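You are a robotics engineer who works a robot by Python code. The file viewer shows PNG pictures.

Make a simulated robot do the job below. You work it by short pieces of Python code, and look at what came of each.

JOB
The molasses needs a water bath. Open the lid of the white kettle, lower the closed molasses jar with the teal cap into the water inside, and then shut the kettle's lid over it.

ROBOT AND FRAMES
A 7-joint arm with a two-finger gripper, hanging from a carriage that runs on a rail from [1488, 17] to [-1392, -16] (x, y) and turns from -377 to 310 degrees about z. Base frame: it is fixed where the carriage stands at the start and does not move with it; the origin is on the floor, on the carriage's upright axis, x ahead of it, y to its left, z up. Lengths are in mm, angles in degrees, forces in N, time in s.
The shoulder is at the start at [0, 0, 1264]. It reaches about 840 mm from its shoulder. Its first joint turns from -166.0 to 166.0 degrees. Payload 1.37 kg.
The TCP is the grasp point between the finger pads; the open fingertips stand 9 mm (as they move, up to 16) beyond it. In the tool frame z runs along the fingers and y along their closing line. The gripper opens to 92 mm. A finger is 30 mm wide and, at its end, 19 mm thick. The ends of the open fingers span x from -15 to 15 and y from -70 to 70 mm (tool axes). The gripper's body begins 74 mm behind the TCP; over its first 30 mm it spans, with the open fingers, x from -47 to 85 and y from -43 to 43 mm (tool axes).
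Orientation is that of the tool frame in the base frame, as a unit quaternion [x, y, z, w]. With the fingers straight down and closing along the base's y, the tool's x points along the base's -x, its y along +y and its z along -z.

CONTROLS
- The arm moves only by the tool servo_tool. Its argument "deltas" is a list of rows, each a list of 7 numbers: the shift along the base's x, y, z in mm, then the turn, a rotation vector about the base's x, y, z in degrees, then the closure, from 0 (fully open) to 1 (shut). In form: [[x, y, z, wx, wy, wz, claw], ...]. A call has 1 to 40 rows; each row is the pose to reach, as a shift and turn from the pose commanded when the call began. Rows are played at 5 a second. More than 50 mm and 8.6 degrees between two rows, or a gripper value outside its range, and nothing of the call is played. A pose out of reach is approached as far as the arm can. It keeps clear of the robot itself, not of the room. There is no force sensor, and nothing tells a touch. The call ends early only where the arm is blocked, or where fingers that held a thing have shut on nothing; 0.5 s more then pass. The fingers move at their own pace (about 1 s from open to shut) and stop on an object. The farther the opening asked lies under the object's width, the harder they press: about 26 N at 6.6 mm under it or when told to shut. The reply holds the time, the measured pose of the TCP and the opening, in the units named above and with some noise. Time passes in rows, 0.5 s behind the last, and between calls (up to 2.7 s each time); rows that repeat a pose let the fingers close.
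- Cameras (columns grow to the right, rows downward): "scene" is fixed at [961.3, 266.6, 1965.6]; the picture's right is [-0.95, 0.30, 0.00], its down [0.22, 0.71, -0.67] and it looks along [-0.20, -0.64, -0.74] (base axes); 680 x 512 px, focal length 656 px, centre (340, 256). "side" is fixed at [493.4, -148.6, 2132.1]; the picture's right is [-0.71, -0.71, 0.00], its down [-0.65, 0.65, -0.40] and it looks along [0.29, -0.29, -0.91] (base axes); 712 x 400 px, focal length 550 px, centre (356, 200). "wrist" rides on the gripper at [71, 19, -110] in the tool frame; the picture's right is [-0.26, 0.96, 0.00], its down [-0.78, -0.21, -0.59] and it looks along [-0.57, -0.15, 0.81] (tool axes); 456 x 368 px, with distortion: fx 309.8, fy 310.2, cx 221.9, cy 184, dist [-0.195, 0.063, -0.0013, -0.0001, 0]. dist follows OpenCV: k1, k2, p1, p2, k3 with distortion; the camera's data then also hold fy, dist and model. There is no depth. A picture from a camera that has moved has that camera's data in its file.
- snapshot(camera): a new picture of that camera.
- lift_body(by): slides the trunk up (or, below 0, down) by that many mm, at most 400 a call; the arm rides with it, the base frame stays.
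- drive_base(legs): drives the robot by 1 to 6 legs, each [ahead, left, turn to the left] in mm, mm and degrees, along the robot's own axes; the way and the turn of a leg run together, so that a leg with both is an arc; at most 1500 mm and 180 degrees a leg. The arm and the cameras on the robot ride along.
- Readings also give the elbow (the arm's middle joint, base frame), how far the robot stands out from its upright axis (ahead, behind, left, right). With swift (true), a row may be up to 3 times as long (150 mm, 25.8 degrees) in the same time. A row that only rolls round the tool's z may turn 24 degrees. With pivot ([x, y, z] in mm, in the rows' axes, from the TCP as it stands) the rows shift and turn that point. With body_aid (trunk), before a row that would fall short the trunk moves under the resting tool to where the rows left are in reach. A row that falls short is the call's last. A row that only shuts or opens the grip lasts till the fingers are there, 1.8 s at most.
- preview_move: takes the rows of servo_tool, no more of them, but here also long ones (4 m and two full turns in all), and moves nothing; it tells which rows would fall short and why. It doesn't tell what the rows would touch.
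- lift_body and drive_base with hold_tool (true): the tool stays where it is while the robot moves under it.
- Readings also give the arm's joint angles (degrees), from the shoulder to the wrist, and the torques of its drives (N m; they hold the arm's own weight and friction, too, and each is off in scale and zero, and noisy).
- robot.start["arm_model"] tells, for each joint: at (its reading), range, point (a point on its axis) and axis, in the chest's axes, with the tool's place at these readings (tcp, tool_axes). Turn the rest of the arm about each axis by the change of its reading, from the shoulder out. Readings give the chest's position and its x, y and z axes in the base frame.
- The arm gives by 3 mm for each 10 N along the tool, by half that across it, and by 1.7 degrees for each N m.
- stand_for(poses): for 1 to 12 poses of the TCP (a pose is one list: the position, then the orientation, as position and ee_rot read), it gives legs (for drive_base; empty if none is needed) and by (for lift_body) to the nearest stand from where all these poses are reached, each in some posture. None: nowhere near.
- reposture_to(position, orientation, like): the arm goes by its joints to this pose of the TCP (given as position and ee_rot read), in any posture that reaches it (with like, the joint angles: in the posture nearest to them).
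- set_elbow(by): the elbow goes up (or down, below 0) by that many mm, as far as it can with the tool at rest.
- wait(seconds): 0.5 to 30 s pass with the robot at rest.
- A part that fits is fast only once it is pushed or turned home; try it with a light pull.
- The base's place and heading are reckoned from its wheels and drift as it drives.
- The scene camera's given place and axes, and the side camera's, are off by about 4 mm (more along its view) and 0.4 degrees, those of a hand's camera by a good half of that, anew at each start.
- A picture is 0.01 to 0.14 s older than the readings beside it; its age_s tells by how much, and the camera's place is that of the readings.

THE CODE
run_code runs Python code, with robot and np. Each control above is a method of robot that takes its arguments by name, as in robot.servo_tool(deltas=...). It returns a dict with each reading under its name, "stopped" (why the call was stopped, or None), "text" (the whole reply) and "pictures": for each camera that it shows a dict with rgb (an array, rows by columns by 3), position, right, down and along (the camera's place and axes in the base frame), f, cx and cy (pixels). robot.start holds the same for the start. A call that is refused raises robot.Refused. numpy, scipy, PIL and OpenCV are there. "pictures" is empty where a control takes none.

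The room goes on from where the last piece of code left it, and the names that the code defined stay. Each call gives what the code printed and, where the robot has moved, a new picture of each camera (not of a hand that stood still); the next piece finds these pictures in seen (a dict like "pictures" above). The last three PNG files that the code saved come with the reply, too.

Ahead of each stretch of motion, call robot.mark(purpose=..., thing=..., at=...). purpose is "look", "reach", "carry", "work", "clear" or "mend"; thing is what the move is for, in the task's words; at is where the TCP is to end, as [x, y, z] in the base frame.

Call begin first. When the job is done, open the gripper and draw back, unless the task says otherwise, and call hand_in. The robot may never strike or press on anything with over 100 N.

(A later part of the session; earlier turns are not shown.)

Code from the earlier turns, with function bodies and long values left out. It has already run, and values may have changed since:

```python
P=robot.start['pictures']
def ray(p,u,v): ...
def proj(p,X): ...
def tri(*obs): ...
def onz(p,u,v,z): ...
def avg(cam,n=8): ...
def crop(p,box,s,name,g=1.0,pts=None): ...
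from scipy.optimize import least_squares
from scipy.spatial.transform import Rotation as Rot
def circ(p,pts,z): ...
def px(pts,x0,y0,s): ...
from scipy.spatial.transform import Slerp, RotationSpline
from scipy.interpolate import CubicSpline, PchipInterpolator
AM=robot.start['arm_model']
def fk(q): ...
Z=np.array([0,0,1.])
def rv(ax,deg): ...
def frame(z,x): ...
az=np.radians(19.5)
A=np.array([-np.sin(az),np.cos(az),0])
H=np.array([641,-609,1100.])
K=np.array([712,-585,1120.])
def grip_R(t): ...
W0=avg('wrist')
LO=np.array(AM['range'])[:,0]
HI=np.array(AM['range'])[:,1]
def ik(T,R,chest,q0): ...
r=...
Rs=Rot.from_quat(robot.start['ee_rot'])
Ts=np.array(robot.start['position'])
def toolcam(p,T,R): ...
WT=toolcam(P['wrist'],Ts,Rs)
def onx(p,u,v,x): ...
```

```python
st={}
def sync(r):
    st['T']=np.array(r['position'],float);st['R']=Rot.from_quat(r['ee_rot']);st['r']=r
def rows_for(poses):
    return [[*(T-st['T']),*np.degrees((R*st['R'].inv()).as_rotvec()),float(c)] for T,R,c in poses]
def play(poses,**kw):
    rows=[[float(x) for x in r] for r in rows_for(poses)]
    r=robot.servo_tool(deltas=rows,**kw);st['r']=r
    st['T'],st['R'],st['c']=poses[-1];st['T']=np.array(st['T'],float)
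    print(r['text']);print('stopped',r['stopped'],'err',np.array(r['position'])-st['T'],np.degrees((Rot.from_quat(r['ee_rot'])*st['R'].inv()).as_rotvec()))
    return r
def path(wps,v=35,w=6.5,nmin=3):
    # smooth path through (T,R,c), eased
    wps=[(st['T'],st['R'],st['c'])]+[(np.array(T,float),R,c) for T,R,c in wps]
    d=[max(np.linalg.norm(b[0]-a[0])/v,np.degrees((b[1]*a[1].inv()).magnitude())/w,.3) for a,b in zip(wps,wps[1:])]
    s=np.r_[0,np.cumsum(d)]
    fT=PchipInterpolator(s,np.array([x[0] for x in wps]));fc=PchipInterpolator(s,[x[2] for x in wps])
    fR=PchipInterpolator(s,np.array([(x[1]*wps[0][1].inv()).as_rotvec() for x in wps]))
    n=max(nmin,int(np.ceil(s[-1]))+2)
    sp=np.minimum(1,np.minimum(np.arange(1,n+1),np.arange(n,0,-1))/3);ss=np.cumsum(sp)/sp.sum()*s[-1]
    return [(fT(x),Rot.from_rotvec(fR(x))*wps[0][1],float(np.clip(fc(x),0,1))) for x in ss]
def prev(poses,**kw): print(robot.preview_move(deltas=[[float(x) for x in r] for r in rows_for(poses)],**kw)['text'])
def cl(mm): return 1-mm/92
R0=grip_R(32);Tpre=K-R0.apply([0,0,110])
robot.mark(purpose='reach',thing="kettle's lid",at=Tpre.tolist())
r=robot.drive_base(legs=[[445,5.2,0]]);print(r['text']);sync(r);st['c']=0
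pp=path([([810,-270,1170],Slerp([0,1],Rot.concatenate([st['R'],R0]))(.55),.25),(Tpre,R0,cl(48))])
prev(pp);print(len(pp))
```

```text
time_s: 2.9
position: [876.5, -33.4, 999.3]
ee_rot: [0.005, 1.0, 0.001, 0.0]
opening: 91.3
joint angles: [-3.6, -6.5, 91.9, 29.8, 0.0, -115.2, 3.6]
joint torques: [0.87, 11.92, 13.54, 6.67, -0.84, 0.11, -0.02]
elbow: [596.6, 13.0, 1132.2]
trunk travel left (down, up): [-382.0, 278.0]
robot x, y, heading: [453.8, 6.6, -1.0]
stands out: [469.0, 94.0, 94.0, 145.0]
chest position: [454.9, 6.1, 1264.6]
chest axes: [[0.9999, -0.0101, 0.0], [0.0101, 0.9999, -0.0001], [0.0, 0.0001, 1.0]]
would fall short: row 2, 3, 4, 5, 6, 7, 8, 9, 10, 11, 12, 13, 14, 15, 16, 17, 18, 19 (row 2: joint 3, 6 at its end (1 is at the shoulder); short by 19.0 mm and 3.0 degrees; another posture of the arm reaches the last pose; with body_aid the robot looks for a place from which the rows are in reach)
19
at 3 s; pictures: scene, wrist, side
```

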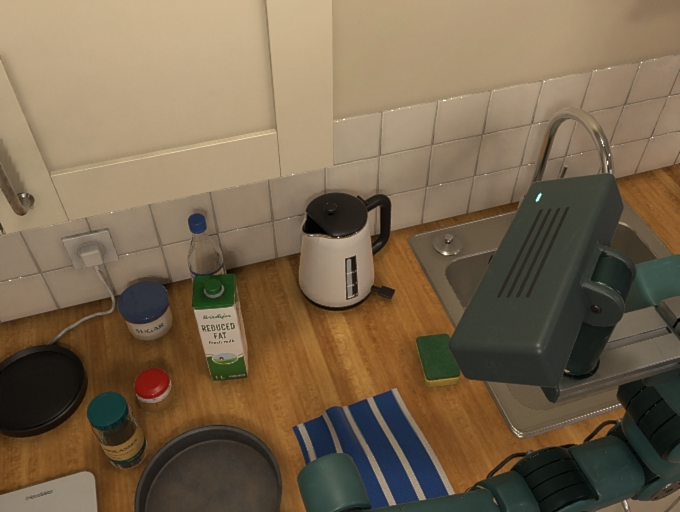

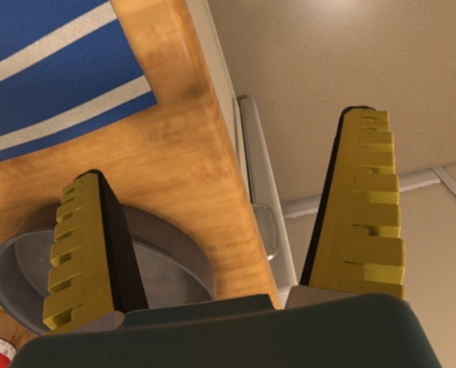

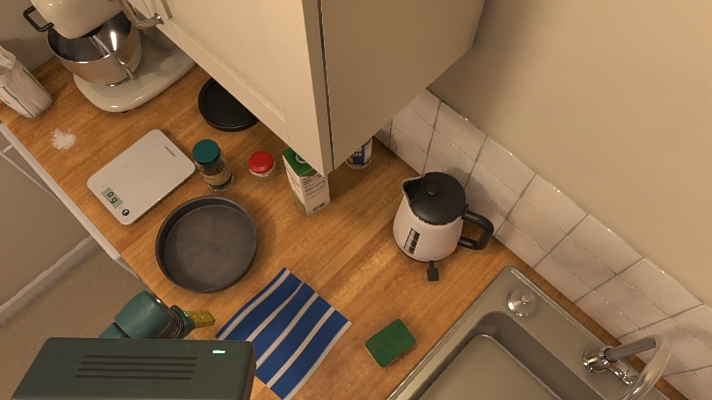

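```python
def boxd(X,lo,hi): return np.linalg.norm(np.maximum(0,np.maximum(np.array(lo)-X,X-np.array(hi))),axis=-1)
OB={'cab':([772,-800,1410],[2000,-362,2300]),'cabhandle':([1120,-365,1440],[1230,-325,1700]),'wall':([-2000,-900,0],[2000,-692,2500]),'milk':([905,-490,890],[1000,-390,1150]),'tap':([215,-650,890],[262,-400,1250]),'bottle':([910,-660,890],[1000,-570,1135])}
def spheres(q,chest):
    t,M,p=fk(q);t=t+chest;p=p+chest
    d=(p[5]-p[4]);
    # forearm end
    q2=np.array(q,float);q2[4]+=180;fe=(fk(q2)[2][5]+chest+p[5])/2
    L=[(p[3]+(fe-p[3])*s,45) for s in np.linspace(0,1,8)]+[(p[5],48)]+[(t-M[:,2]*s,r) for s,r in((170,42),(130,50),(95,55),(50,42),(10,35))]+[(t+M@[65,10,-105],35)]
    return np.array([x for x,_ in L]),np.array([r for _,r in L])
def check(poses,chest=None,q=None,show=False):
    chest=np.array(st['r']['chest position']) if chest is None else np.array(chest,float)
    q=np.array(st['r']['joint angles']) if q is None else q
    m={k:(1e9,0) for k in OB};em=0
    for i,(T,R,c) in enumerate(poses):
        q,e=ik(T,R,chest,q);em=max(em,e);X,rr=spheres(q,chest)
        if show:print(i,np.round(T),q.round(),round(e,1))
        for k,b in OB.items(): m[k]=min(m[k],(round((boxd(X,*b)-rr).min()),i))
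    print('ik err',round(em,1),m);return q
def jpath(T,R,c,n,qg=None):
    chest=np.array(st['r']['chest position']);q0,_=ik(st['T'],st['R'],chest,np.array(st['r']['joint angles']))
    q1,e=ik(T,R,chest,q0 if qg is None else qg);print(q1,e)
    sp=np.minimum(1,np.minimum(np.arange(1,n+1),np.arange(n,0,-1))/3);ss=np.cumsum(sp)/sp.sum()
    out=[]
    for s in ss:
        t,M,_=fk(q0+(q1-q0)*s);out.append((t+chest,Rot.from_matrix(M),st['c']+(c-st['c'])*s))
    return out
Tpre=K+55*A+55*Z
pp=jpath(Tpre,R0,cl(48),20);check(pp,show=True);prev(pp)
```

```text
[ 57.72  31.2   74.38  22.41  -6.77 -96.59  10.1 ] 0.0025567109875030717
0 [ 879.  -42. 1001.] [  -2.   -6.   92.   30.    0. -115.    4.] 0.0
1 [ 884.  -60. 1006.] [   1.   -5.   91.   29.   -0. -114.    4.] 0.0
2 [ 890.  -87. 1013.] [   4.   -2.   90.   29.   -1. -113.    4.] 0.0
3 [ 894. -115. 1020.] [   7.   -0.   89.   28.   -1. -112.    5.] 0.0
4 [ 896. -144. 1028.] [  11.    2.   88.   28.   -1. -111.    5.] 0.0
5 [ 896. -173. 1036.] [  14.    4.   87.   27.   -2. -110.    5.] 0.0
6 [ 894. -203. 1045.] [  17.    6.   86.   27.   -2. -109.    6.] 0.0
7 [ 889. -233. 1053.] [  21.    8.   85.   26.   -3. -108.    6.] 0.0
8 [ 883. -263. 1063.] [  24.   10.   85.   26.   -3. -107.    6.] 0.0
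9 [ 874. -294. 1072.] [  27.   12.   84.   25.   -3. -105.    7.] 0.0
10 [ 863. -324. 1082.] [  31.   14.   83.   25.   -4. -104.    7.] 0.0
11 [ 849. -353. 1093.] [  34.   16.   82.   24.   -4. -103.    8.] 0.0
12 [ 834. -382. 1104.] [  38.   19.   81.   24.   -4. -102.    8.] 0.0
13 [ 816. -411. 1115.] [  41.   21.   80.   24.   -5. -101.    8.] 0.0
14 [ 795. -438. 1126.] [  44.   23.   79.   23.   -5. -100.    9.] 0.0
15 [ 773. -464. 1138.] [ 48.  25.  78.  23.  -6. -99.   9.] 0.0
16 [ 748. -489. 1150.] [ 51.  27.  77.  22.  -6. -98.   9.] 0.0
17 [ 722. -512. 1162.] [ 54.  29.  76.  22.  -6. -97.  10.] 0.0
18 [ 703. -526. 1171.] [ 57.  30.  75.  22.  -7. -97.  10.] 0.0
19 [ 694. -533. 1175.] [ 58.  31.  75.  22.  -7. -96.  10.] 0.0
ik err 0.0 {'cab': (28, 16), 'cabhandle': (282, 10), 'wall': (129, 19), 'milk': (35, 11), 'tap': (335, 19), 'bottle': (143, 15)}
every row is in reach
at 3 s; pictures: scene, wrist, side
```

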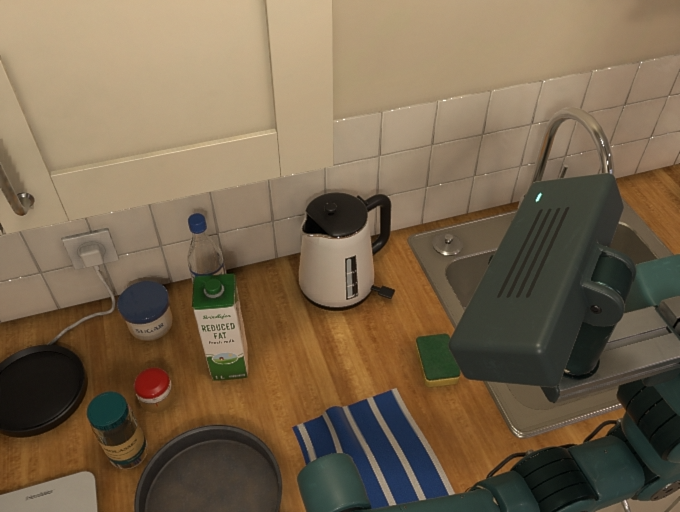

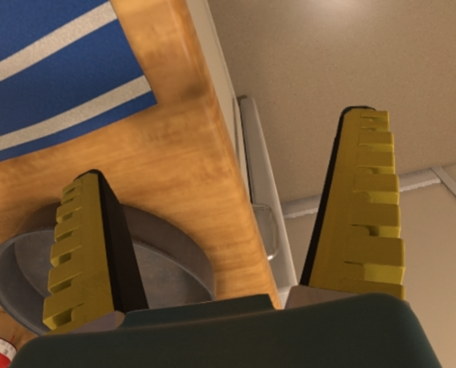

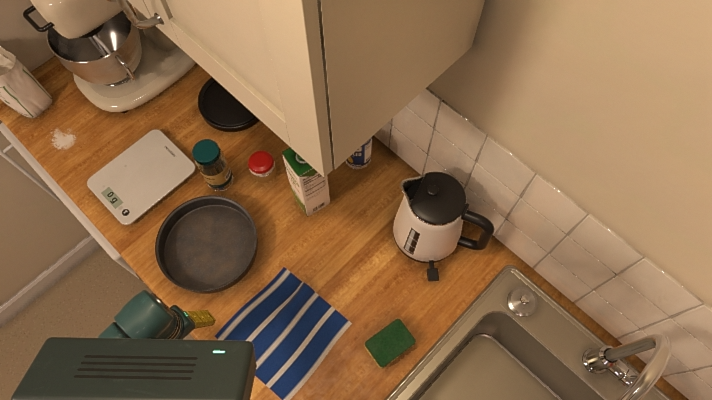

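```python
pp1=jpath(*pp[15],16)
r=play(pp1)
W1=avg('wrist');S1=avg('scene');D1=avg('side');pose1=(st['T'].copy(),st['R'],r)
crop(W1,(0,0,456,368),3,'a.png',.7)
```

```text
[ 47.64  24.87  77.46  23.39  -5.62 -99.55   9.  ] 0.0021115651281125828
time_s: 6.5
position: [771.4, -464.0, 1137.2]
ee_rot: [0.478, 0.847, -0.118, 0.198]
opening: 55.7
joint angles: [47.0, 24.3, 76.4, 26.1, -5.8, -100.6, 8.9]
joint torques: [1.45, 17.68, 12.4, 5.96, -0.85, 0.76, -0.08]
elbow: [598.3, -150.7, 1184.1]
joints allow a turn about the tool's z of: [160.0, -180.0]
trunk travel left (down, up): [-382.0, 278.0]
robot x, y, heading: [454.3, 6.6, -1.0]
stands out: [370.0, 94.0, 94.0, 505.0]
chest position: [455.3, 6.3, 1264.6]
chest axes: [[0.9999, -0.0101, -0.0001], [0.0101, 0.9999, 0.0002], [0.0001, -0.0002, 1.0]]
stopped None err [-1.51 -0.17 -0.61] [-0.03  0.06 -0.03]
at 6 s; pictures: scene, wrist, side, a.png
```

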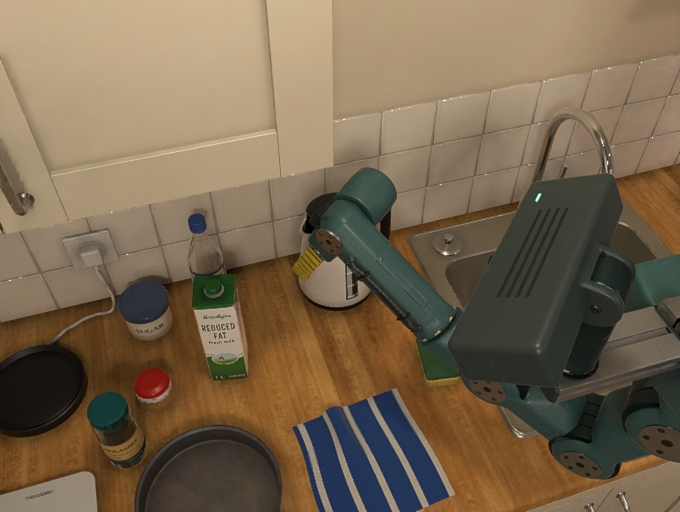

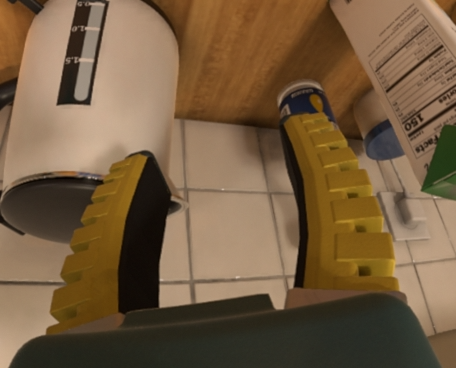

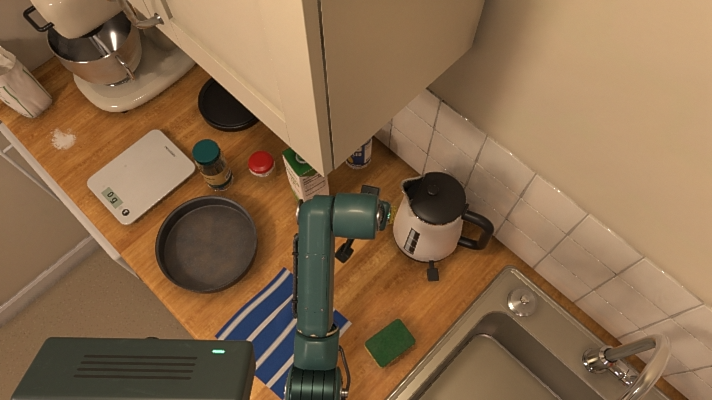

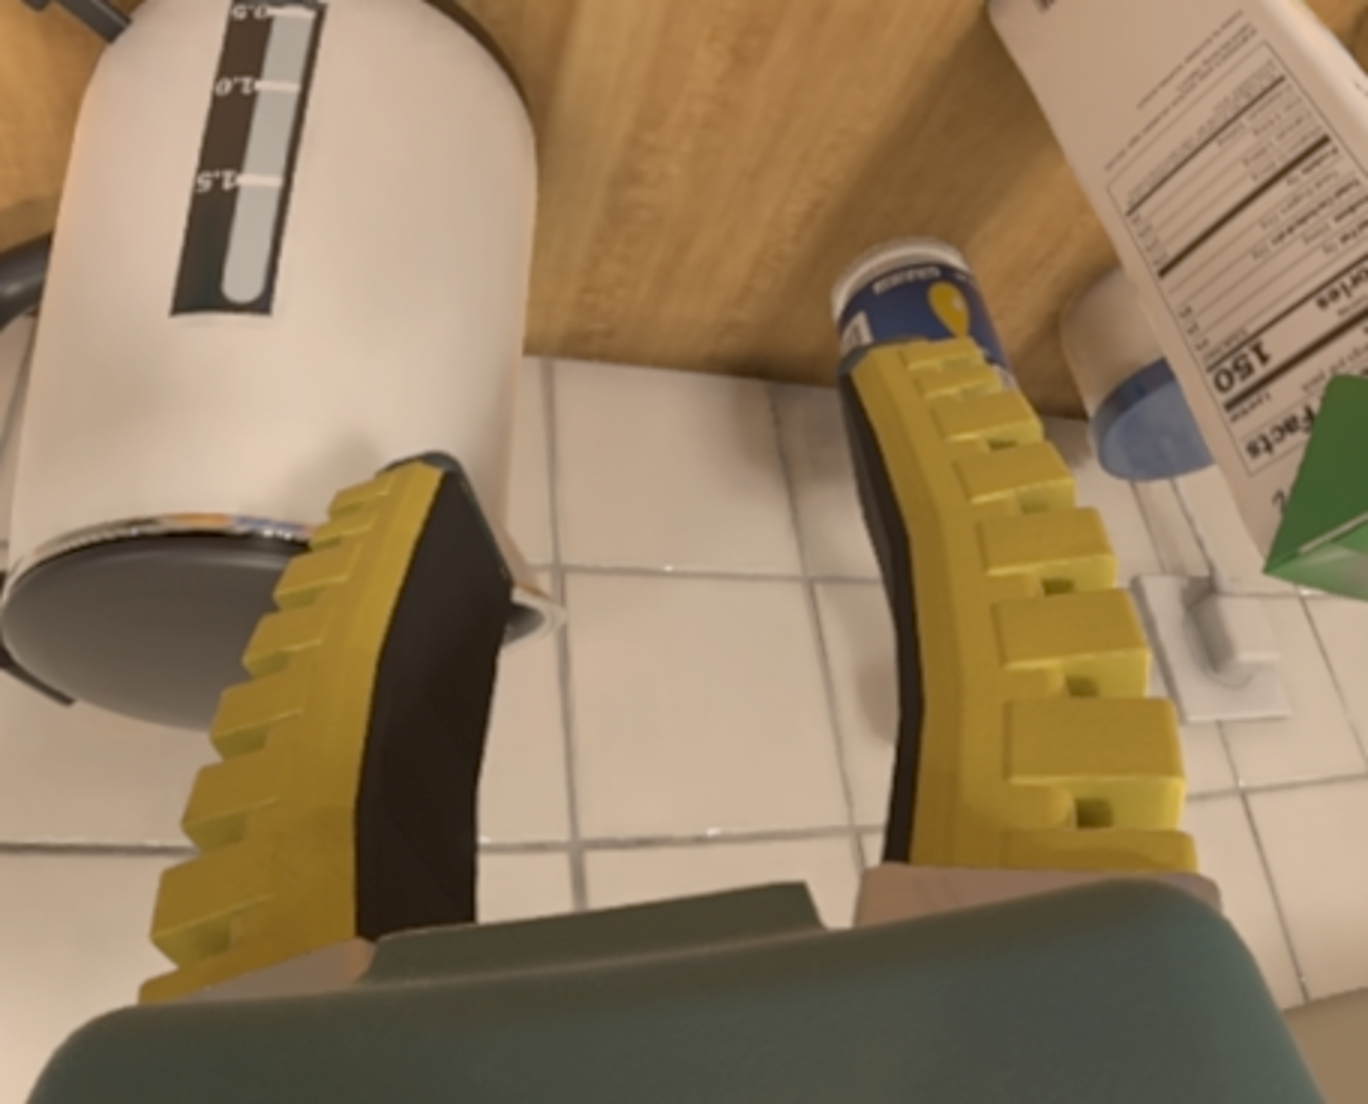

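```python
pp=path([(Tpre,R0,cl(44))],v=30);check(pp)
r=play(pp)
W2=avg('wrist');S2=avg('scene');D2=avg('side');pose2=(st['T'].copy(),st['R'],r)
def ring(c,r,n=60,e1=np.array([1.,0,0]),e2=np.array([0,1.,0])):
    t=np.linspace(0,2*np.pi,n,endpoint=False);return np.array(c)+r*(np.outer(np.cos(t),e1)+np.outer(np.sin(t),e2))
crop(W2,(0,0,456,368),3,'a.png',.6,pts=np.r_[ring([700,-588,1100],58.5),ring([712,-585,1124],10.5)])
```

```text
ik err 0.0 {'cab': (28, 2), 'cabhandle': (326, 0), 'wall': (129, 5), 'milk': (106, 0), 'tap': (336, 5), 'bottle': (145, 0)}
time_s: 8.5
position: [691.7, -535.0, 1173.6]
ee_rot: [0.554, 0.786, -0.159, 0.224]
opening: 43.6
joint angles: [57.3, 31.4, 72.7, 24.9, -6.6, -97.6, 9.7]
joint torques: [0.53, 17.47, 12.43, 5.86, -0.86, 0.8, -0.04]
elbow: [573.5, -187.2, 1204.2]
joints allow a turn about the tool's z of: [160.0, -180.0]
trunk travel left (down, up): [-382.0, 278.0]
robot x, y, heading: [454.3, 6.6, -1.0]
stands out: [345.0, 94.0, 94.0, 569.0]
chest position: [455.4, 6.2, 1264.6]
chest axes: [[0.9999, -0.0101, 0.0], [0.0101, 0.9999, 0.0], [0.0, 0.0, 1.0]]
stopped None err [-1.94 -1.85 -1.4 ] [0.07 0.13 0.12]
at 8 s; pictures: scene, wrist, side, a.png
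```

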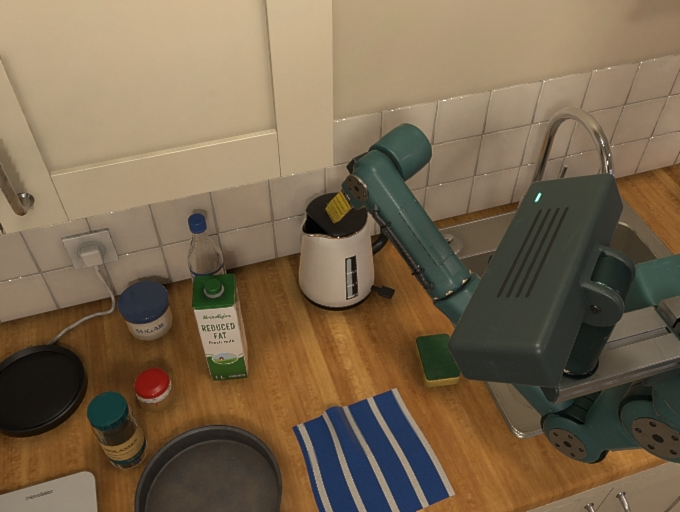

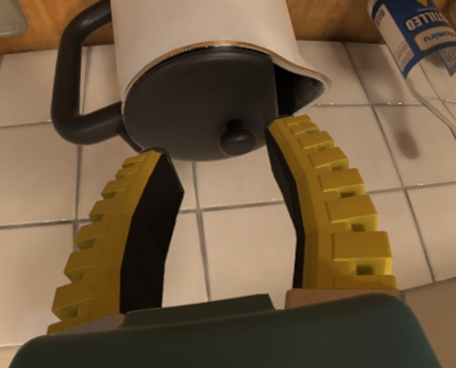

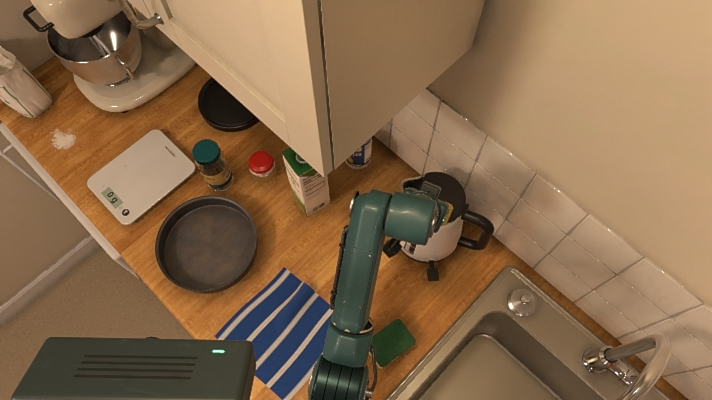

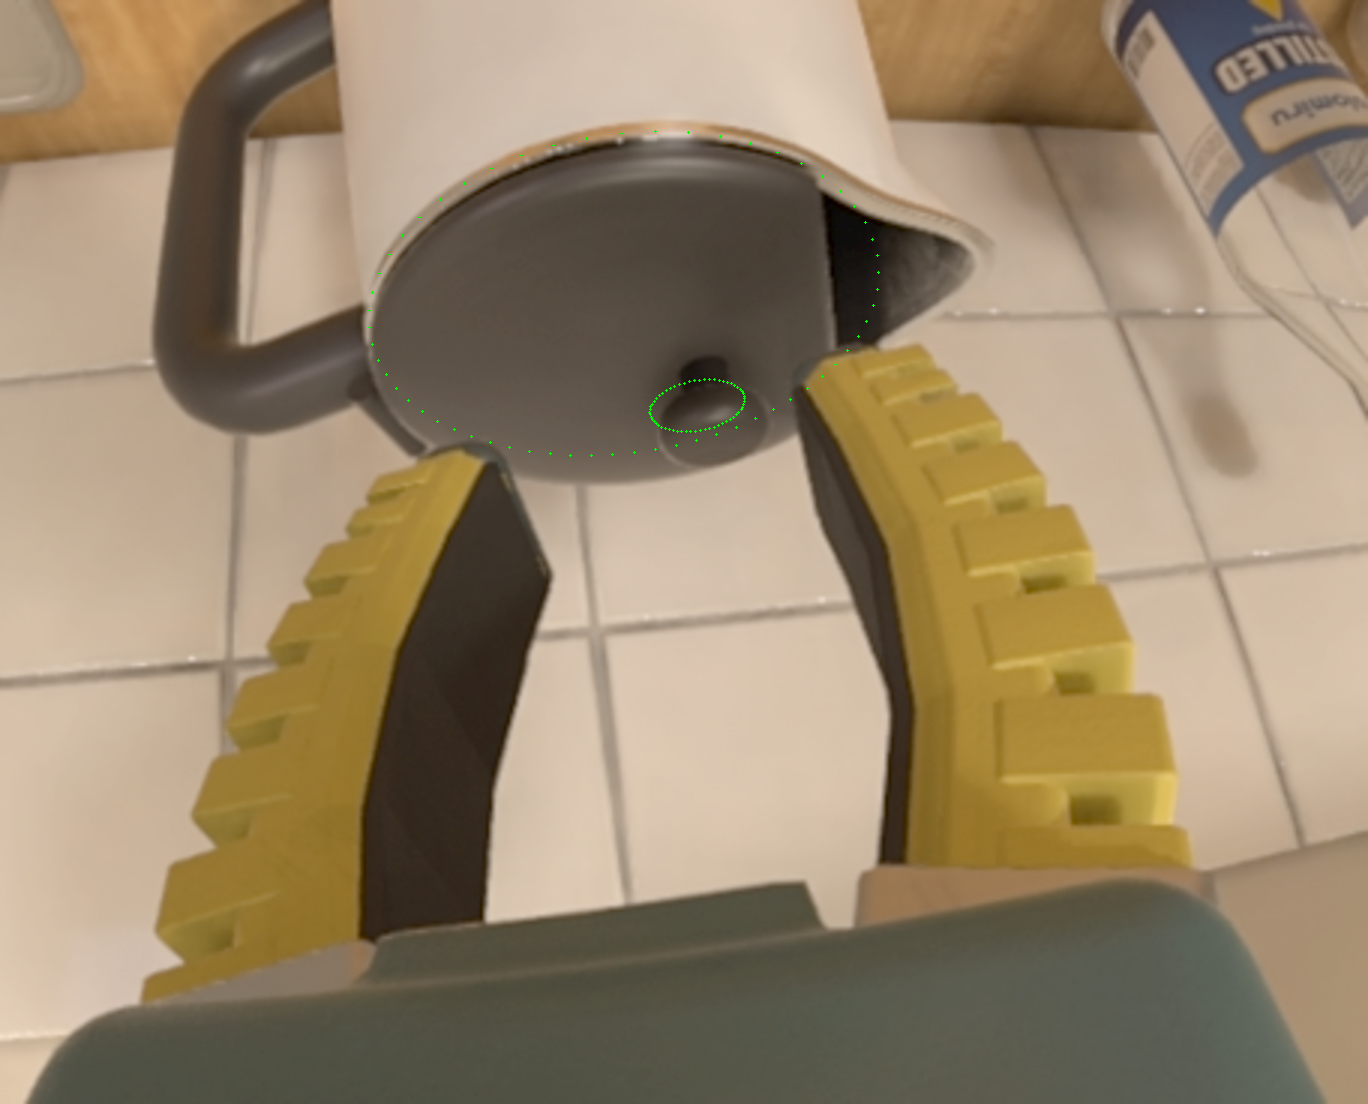

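```python
crop(W2,(105,30,345,175),6,'a.png',.5)
crop(W2,(205,105,275,170),14,'b.png',.45)
crop(W1,(0,150,200,260),7,'c.png',.5)
print('spout',tri((W1,567/3,615/3),(W2,993/3,247/3)))
print('hinge end',tri((W1,72/3,700/3),(W2,420/3,450/3)))
print('tile',tri((W1,577/3,843/3),(W2,1214/3,564/3)),tri((W1,559/3,568/3),(W2,1112/3,313/3)))
l2=px([(372,330),(390,268),(440,213),(520,168),(600,148),(680,140),(760,150),(810,168),(400,408),(520,473),(600,483),(680,478),(770,450)],0,0,3)
l1=px([(4,620),(20,580),(80,545),(160,531),(240,533),(300,541),(40,677),(120,714),(200,730)],0,0,3)
for z in (1098,1102,1106,1110): print(z,circ(W2,l2,z),circ(W1,l1,z))
W2T=toolcam(W2,np.array(pose2[2]['position']),Rot.from_quat(pose2[2]['ee_rot']));print(W2T['position'])
for q in [(500,462),(470,440),(420,457),(372,480),(310,565),(230,705),(160,900),(797,380),(820,355),(920,347),(1040,470),(1165,700)]:
    print(q,onx(WT,q[0]/3,q[1]/3,14.5))
print(onx(WT,552/3,575/3,-14.5),onx(WT,820/3,520/3,-14.5))
for q in [(458,465),(430,450),(335,495),(280,570),(215,695),(160,870),(840,368),(970,340),(1070,460),(1178,705)]:
    print(q,onx(WT,q[0]/3,q[1]/3,14.5))
```

```text
spout (array([ 776.9, -554.8, 1106.9]), [1.3, 1.3])
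hinge end (array([ 648.4, -619.9, 1109.9]), [0.1, 0.1])
tile (array([ 771.3, -524.3, 1180.8]), [12.1, 12.1]) (array([ 772.4, -523.9, 1128.6]), [15.8, 15.8])
1098 (array([ 707. , -600.8,   67.3]), np.float64(1.8)) (array([ 704.9, -614.7,   74.2]), np.float64(1.8))
1102 (array([ 705.9, -595.1,   65.3]), np.float64(1.8)) (array([ 705.8, -604.6,   71.4]), np.float64(1.8))
1106 (array([ 704.7, -589.5,   63.2]), np.float64(1.7)) (array([ 706.8, -594.5,   68.5]), np.float64(1.7))
1110 (array([ 703.6, -583.9,   61.2]), np.float64(1.7)) (array([ 707.7, -584.5,   65.6]), np.float64(1.6))
[  72.51   20.32 -112.04]
(500, 462) [ 14.5 -19.1  -0.3]
(470, 440) [ 14.5 -25.4   8.8]
(420, 457) [ 14.5 -33.2   7.4]
(372, 480) [ 14.5 -40.2   3.9]
(310, 565) [ 14.5 -43.9 -15.5]
(230, 705) [ 14.5 -45.7 -40.8]
(160, 900) [ 14.5 -43.  -66.5]
(797, 380) [14.5 22.7  3. ]
(820, 355) [14.5 26.7  9. ]
(920, 347) [14.5 39.9  4.6]
(1040, 470) [ 14.5  45.1 -29.2]
(1165, 700) [ 14.5  44.4 -62.7]
[-14.5 -22.9  11.8] [-14.5  22.   11.1]
(458, 465) [ 14.5 -25.9   1.9]
(430, 450) [ 14.5 -31.9   8.8]
(335, 495) [ 14.5 -45.9   2.2]
(280, 570) [ 14.5 -48.8 -15. ]
(215, 695) [ 14.5 -48.8 -38.6]
(160, 870) [ 14.5 -44.7 -63. ]
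(840, 368) [14.5 28.7  3.7]
(970, 340) [14.5 46.4  3.4]
(1070, 460) [ 14.5  48.5 -28.6]
(1178, 705) [ 14.5  45.2 -63.4]
at 8 s; pictures: a.png, b.png, c.png
```

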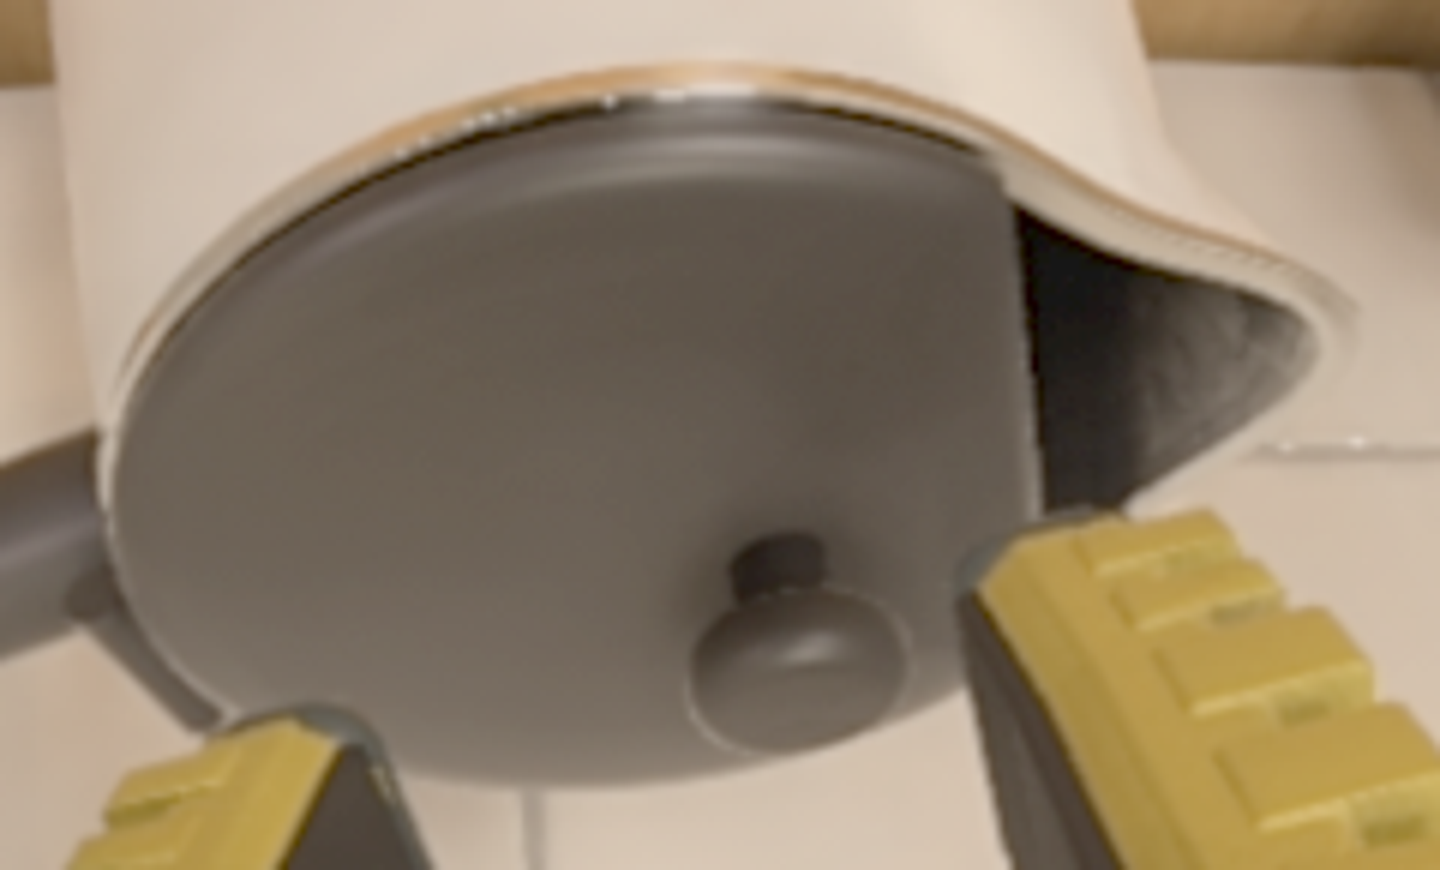

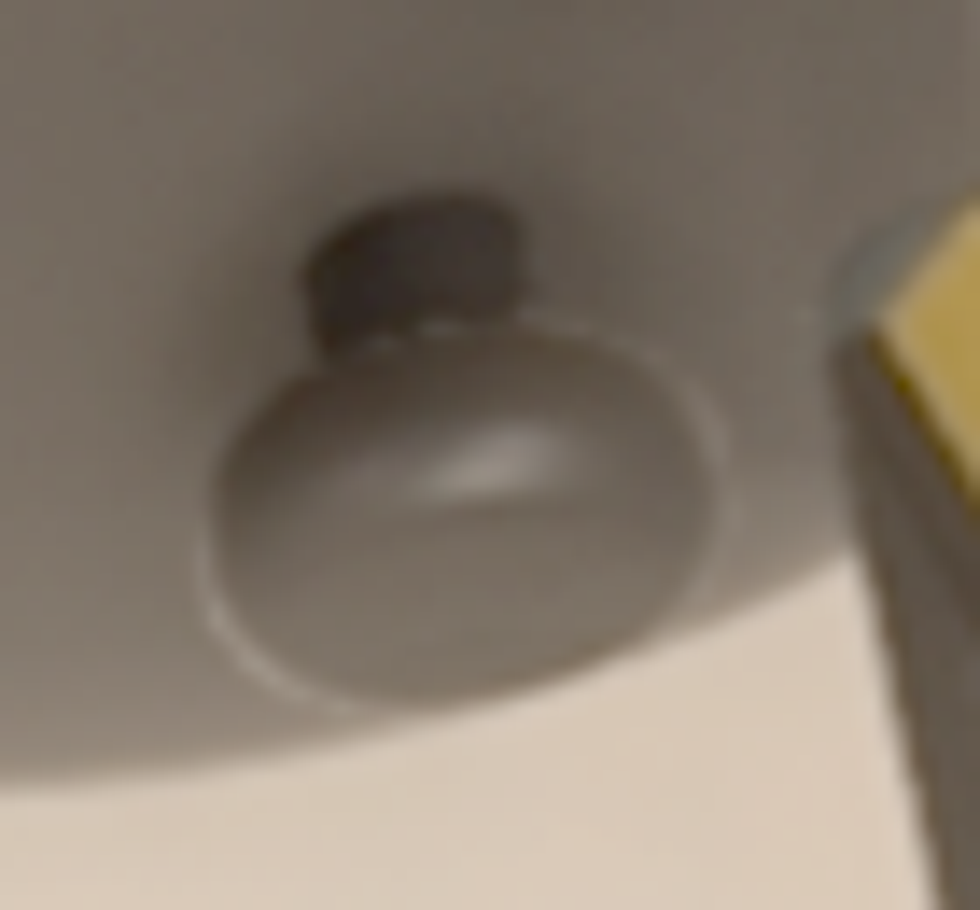

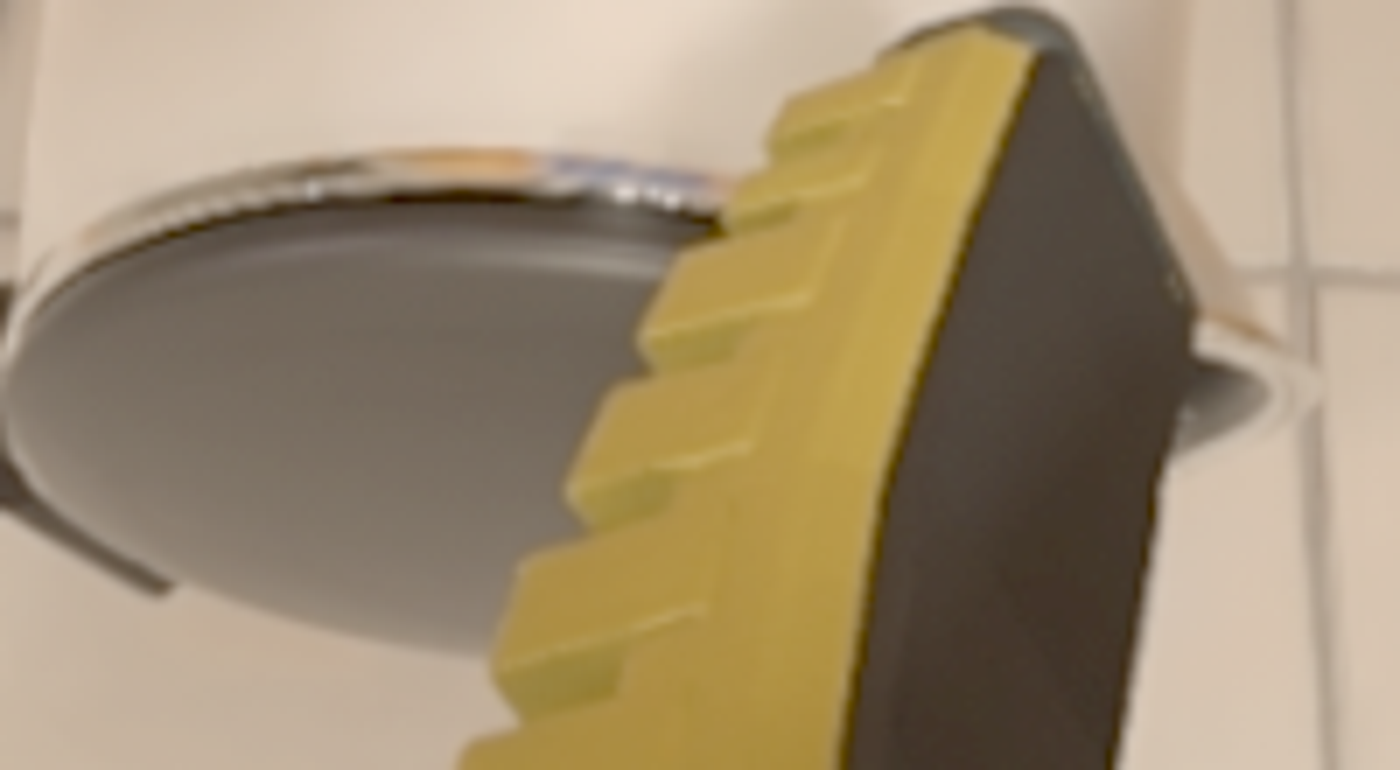

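```python
L=[robot.snapshot(camera='wrist')['pictures']['wrist'] for i in range(12)]
print(np.array([l['position'] for l in L]).std(0),np.array([l['position'] for l in L]).mean(0),W2['position'],np.array([l['along'] for l in L]).std(0)*57)
print(toolcam(W2,pose2[0],pose2[1])['position'],toolcam(W1,pose1[0],pose1[1])['position'])
near2=px([(120,440),(150,365),(230,272),(330,195),(440,143),(560,112),(700,98),(850,114),(970,152)],105,30,6)
far2=px([(170,655),(440,775),(580,788),(720,775),(880,728),(950,695)],105,30,6)
near1=px([(30,335),(100,272),(220,222),(380,198),(540,200),(700,222)],0,150,7)
far1=px([(100,535),(220,592),(350,632),(480,655)],0,150,7)
def res(c,r=None):
    o=[];rr=c[4] if r is None else r
    for p,pts,z,dr in((W2,near2,c[2],0),(W1,near1,c[2],0),(W2,far2,c[2]+c[3],-2),(W1,far1,c[2]+c[3],-2)):
        Q=proj(p,ring([c[0],c[1],z],rr+dr,3000))
        for q in pts:
            o.append(np.linalg.norm(Q-q,axis=1).min())
    return o
for r_ in (None,58,59):
    f=least_squares(res,[703,-582,1108,4,58.],args=(r_,),diff_step=1e-5);print(r_,f.x,np.sqrt(np.mean(f.fun**2)))
kh=(205+462/14,105+515/14);ks=(205+412/14,105+255/14)
for y in (-572,-576,-580,-584):
    out=[]
    for q in (kh,ks):
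        o,d=ray(W2,*q);out.append(o+d*(y-o[1])/d[1])
    o,d1=ray(W2,205+208/14,105+560/14);o,d2=ray(W2,205+718/14,105+470/14)
    print(y,out,np.linalg.norm(d1-d2)*np.linalg.norm(out[0]-o))
for z in (1106,1108,1110):
    print(z,[onz(W2,*q,z) for q in px([(88,598),(207,718),(1345,325)],105,30,6)],[onz(W2,*q,z+6) for q in px([(1012,200),(1042,510)],105,30,6)])
print('tile',tri((W1,577/3,843/3),(W2,1214/3,564/3)),tri((W1,805/3,577/3),(W2,1112/3,313/3)))
def ony(p,u,v,y):
    o,d=ray(p,u,v);return (o+d*(y-o[1])/d[1]).round(1)
print([ony(W1,u/3,v/3,-690) for u,v in((577,843),(559,568),(805,577),(545,360))],[ony(W2,u/3,v/3,-690) for u,v in((1214,564),(1112,313),(596,630),(1030,125))])
```

```text
[0. 0. 0.] [ 670.4 -414.4 1230.4] [ 670.4 -414.4 1230.4] [0. 0. 0.]
[  72.15   17.73 -110.41] [  75.09   18.82 -108.95]
None [ 701.88 -584.51 1107.04    5.04   59.02] 0.6828632553340562
58 [ 701.34 -583.58 1106.97    5.95   58.  ] 0.7215024114425972
59 [ 701.8  -584.56 1106.99    5.06   58.  ] 0.6822999798669974
-572 [array([ 711.61, -572.  , 1136.79]), array([ 711.57, -572.  , 1123.27])] 22.242927352860452
-576 [array([ 712.66, -576.  , 1134.42]), array([ 712.61, -576.  , 1120.55])] 22.80746865623254
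-580 [array([ 713.7 , -580.  , 1132.04]), array([ 713.66, -580.  , 1117.84])] 23.372009959604636
-584 [array([ 714.75, -584.  , 1129.66]), array([ 714.7 , -584.  , 1115.12])] 23.93655126297673
1106 [array([ 637.1, -596.7, 1106. ]), array([ 647.3, -625.9, 1106. ]), array([ 775.5, -556.2, 1106. ])] [array([ 729.2, -532.5, 1112. ]), array([ 745.8, -580.9, 1112. ])]
1108 [array([ 637.7, -593.8, 1108. ]), array([ 647.7, -622.5, 1108. ]), array([ 773.8, -553.9, 1108. ])] [array([ 728.2, -530.5, 1114. ]), array([ 744.5, -578.1, 1114. ])]
1110 [array([ 638.2, -590.8, 1110. ]), array([ 648.1, -619.1, 1110. ]), array([ 772.1, -551.6, 1110. ])] [array([ 727.2, -528.5, 1116. ]), array([ 743.3, -575.3, 1116. ])]
tile (array([ 771.3, -524.3, 1180.8]), [12.1, 12.1]) (array([ 916.8, -682. , 1026.8]), [0.0, 0.0])
[array([ 807.7, -690. , 1137. ]), array([ 807.8, -690. , 1023.7]), array([ 921.4, -690. , 1022.5]), array([ 806.5, -690. ,  912.7])] [array([ 925.9, -690. , 1137. ]), array([ 924.2, -690. , 1020.8]), array([ 693.1, -690. , 1137.7]), array([ 925.7, -690. ,  907.2])]
at 8 s; pictures: none, as the robot has not moved
```

```python
az=np.radians(20);U=np.array([np.cos(az),np.sin(az),0]);A=np.array([-np.sin(az),np.cos(az),0])
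K=np.array([713.7,-580.5,1132.]);H=np.array([642.7,-607.5,1108.])
st['T']=st['T']+[-1.5,-.5,-.5]
R0=grip_R(32);T0=K-R0.apply([-5,0,2.5])
robot.mark(purpose='reach',thing="kettle's lid",at=T0.tolist())
pp=path([(T0+[0,0,0],R0,cl(44))],v=15);check(pp)
r=play(pp)
W3=avg('wrist');pose3=(st['T'].copy(),st['R'],r)
crop(W3,(60,0,400,280),4,'a.png',.5,pts=np.r_[ring([702,-584.5,1107],59),ring(K,11.7),[K,H+15*A,H-15*A]])
```

```text
ik err 0.0 {'cab': (40, 0), 'cabhandle': (376, 2), 'wall': (87, 6), 'milk': (168, 6), 'tap': (331, 6), 'bottle': (165, 6)}
time_s: 10.3
position: [712.2, -573.6, 1134.2]
ee_rot: [0.552, 0.787, -0.161, 0.224]
opening: 43.9
joint angles: [57.7, 38.9, 60.9, 20.0, -6.6, -88.5, 10.2]
joint torques: [0.22, 16.21, 11.08, 5.47, -0.32, 0.89, -0.06]
elbow: [583.1, -203.7, 1203.6]
joints allow a turn about the tool's z of: [160.0, -180.0]
trunk travel left (down, up): [-382.0, 278.0]
robot x, y, heading: [454.3, 6.6, -1.0]
stands out: [345.0, 94.0, 94.0, 608.0]
chest position: [455.3, 6.3, 1264.7]
chest axes: [[0.9999, -0.0101, -0.0001], [0.0101, 0.9999, 0.0001], [0.0001, -0.0001, 1.0]]
stopped None err [0.4  1.67 2.73] [-0.14  0.32 -0.19]
at 10 s; pictures: scene, wrist, side, a.png
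```

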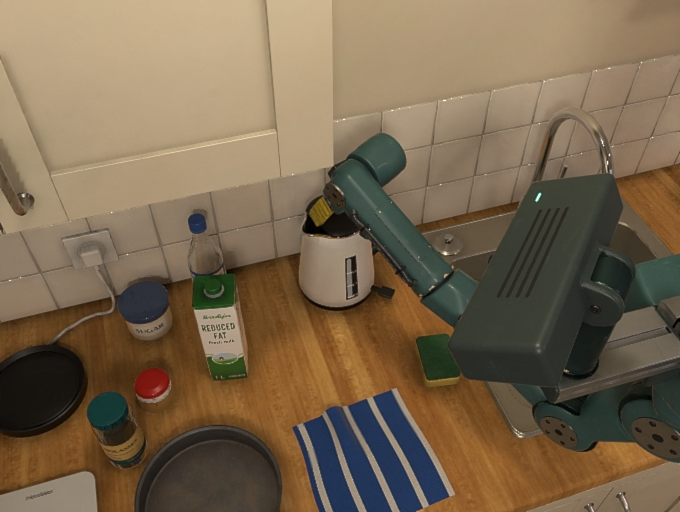

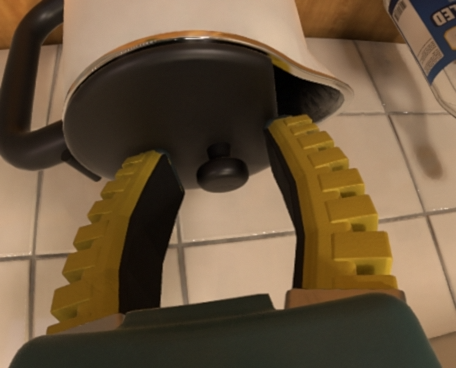

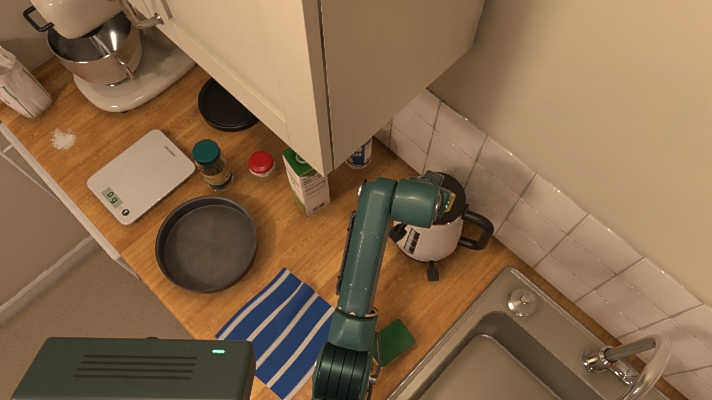

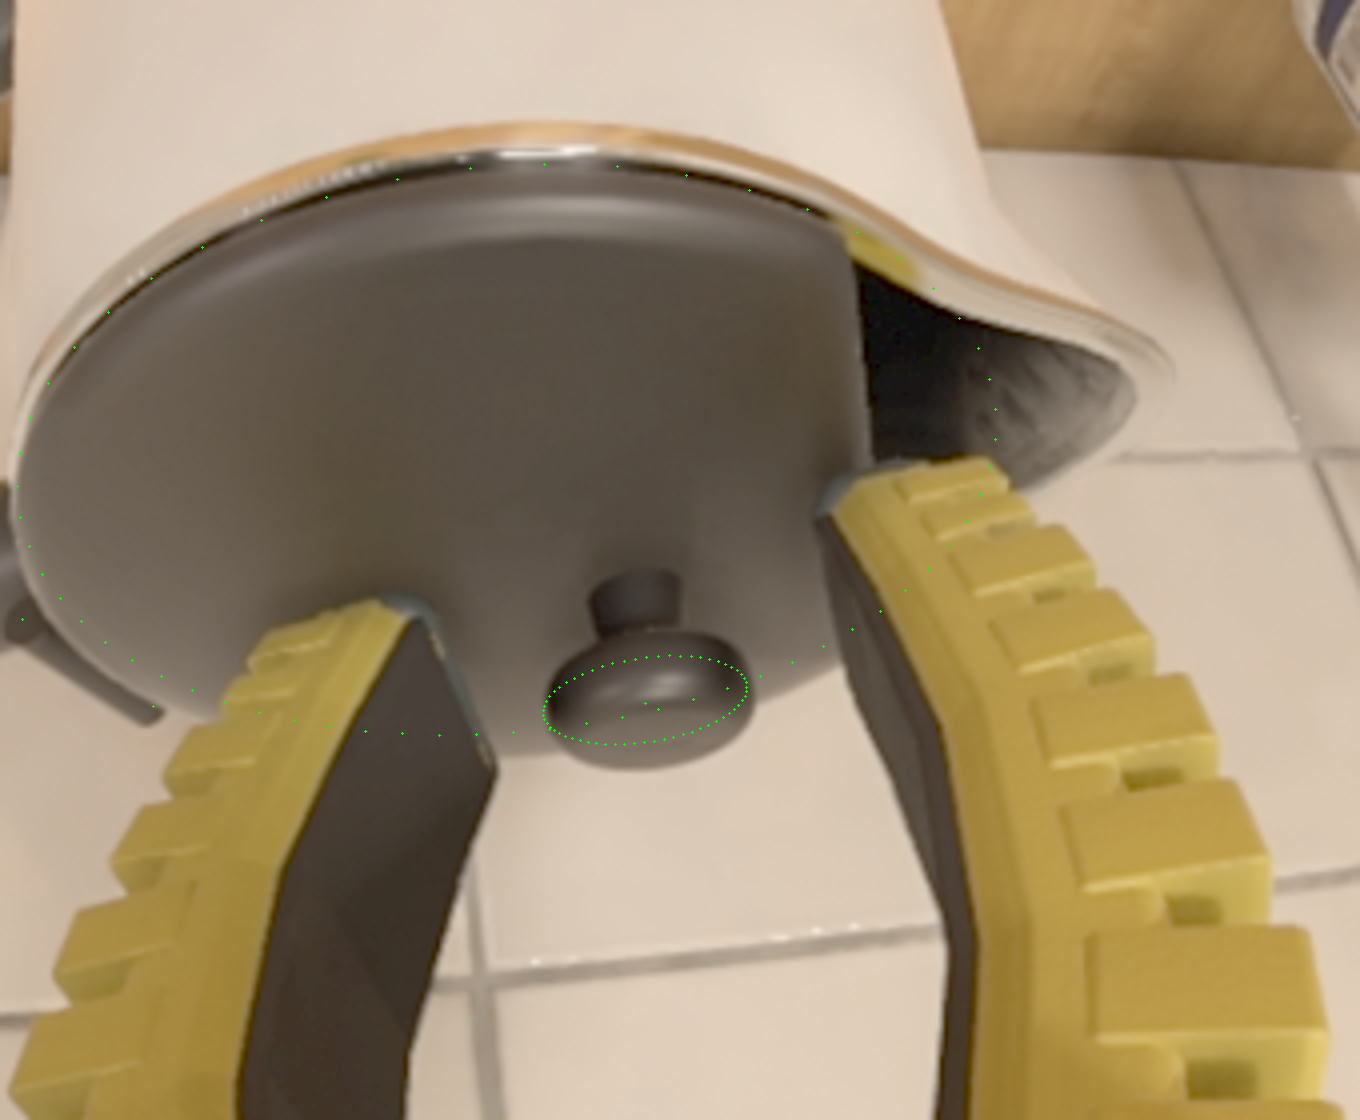

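```python
WN=dict(WT);WN['position']=np.array([71.,19.3,-110.])
def cam2tool(p,X):
    X=np.atleast_2d(X)-p['position'];c=np.c_[X@p['right'],X@p['down'],X@p['along']]
    return WN['position']+c@np.array([WN['right'],WN['down'],WN['along']])
print(cam2tool(W3,K),cam2tool(W3,H))
print(tri((W2,*kh),(W3,60+650/4,700/4)))
o,d1=ray(WN,60+547/4,715/4);o,d2=ray(WN,60+754/4,685/4);o,d=ray(WN,60+650/4,700/4)
print(o+d*23.4/np.linalg.norm(d1-d2))
print(onx(WN,60+495/4,770/4,-15),onx(WN,60+845/4,690/4,-15),onx(WN,60+425/4,602/4,15),onx(WN,60+822/4,490/4,15))
print(toolcam(W3,pose3[0],pose3[1])['position'])
for ps in (pose1,pose2,pose3):
    rr=ps[2];print(np.array(rr['chest position'])+np.array(rr['chest axes']).T@fk(rr['joint angles'])[0],rr['position'],ps[0])
```

```text
[[-6.77 -2.25  6.23]] [[  4.7  -78.18  27.43]]
(array([ 714.5, -582.3, 1130.8]), [0.2, 0.2])
[-5.29 -1.26  4.34]
[-15.  -23.8  11. ] [-15.   20.3  12.1] [ 15.  -20.    0.8] [15.  22.1  4.6]
[  72.37   22.17 -113.89]
[ 771.69 -461.88 1137.86] [771.4, -464.0, 1137.2] [ 772.91 -463.83 1137.81]
[ 693.07 -533.05 1175.73] [691.7, -535.0, 1173.6] [ 693.64 -533.15 1175.  ]
[ 712.23 -572.28 1135.43] [712.2, -573.6, 1134.2] [ 711.8  -575.27 1131.47]
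at 10 s; pictures: none, as the robot has not moved
```

```python
T1=st['T']+R0.apply([0,0,.5])
r=play([(T1,R0,cl(32)),(T1,R0,cl(16))])
W4=avg('wrist',4)
crop(W4,(60,0,400,280),4,'a.png',.5,pts=np.r_[ring([702,-584.5,1107],59),ring(K,11.7),[K,H+15*A,H-15*A]])
```

```text
time_s: 11.4
position: [712.3, -574.8, 1135.0]
ee_rot: [0.55, 0.788, -0.159, 0.226]
opening: 19.3
joint angles: [57.8, 39.0, 60.8, 20.0, -6.2, -88.3, 9.9]
joint torques: [-0.37, 16.74, 10.95, 5.01, 0.02, 0.48, 0.1]
elbow: [583.1, -203.7, 1203.6]
joints allow a turn about the tool's z of: [160.0, -180.0]
trunk travel left (down, up): [-382.0, 278.0]
robot x, y, heading: [454.3, 6.6, -1.0]
stands out: [345.0, 94.0, 94.0, 605.0]
chest position: [455.2, 6.0, 1264.6]
chest axes: [[0.9999, -0.0101, -0.0002], [0.0101, 0.9999, -0.0002], [0.0002, 0.0002, 1.0]]
stopped None err [0.41 0.72 3.95] [-0.12  0.08  0.14]
at 11 s; pictures: scene, wrist, side, a.png
```

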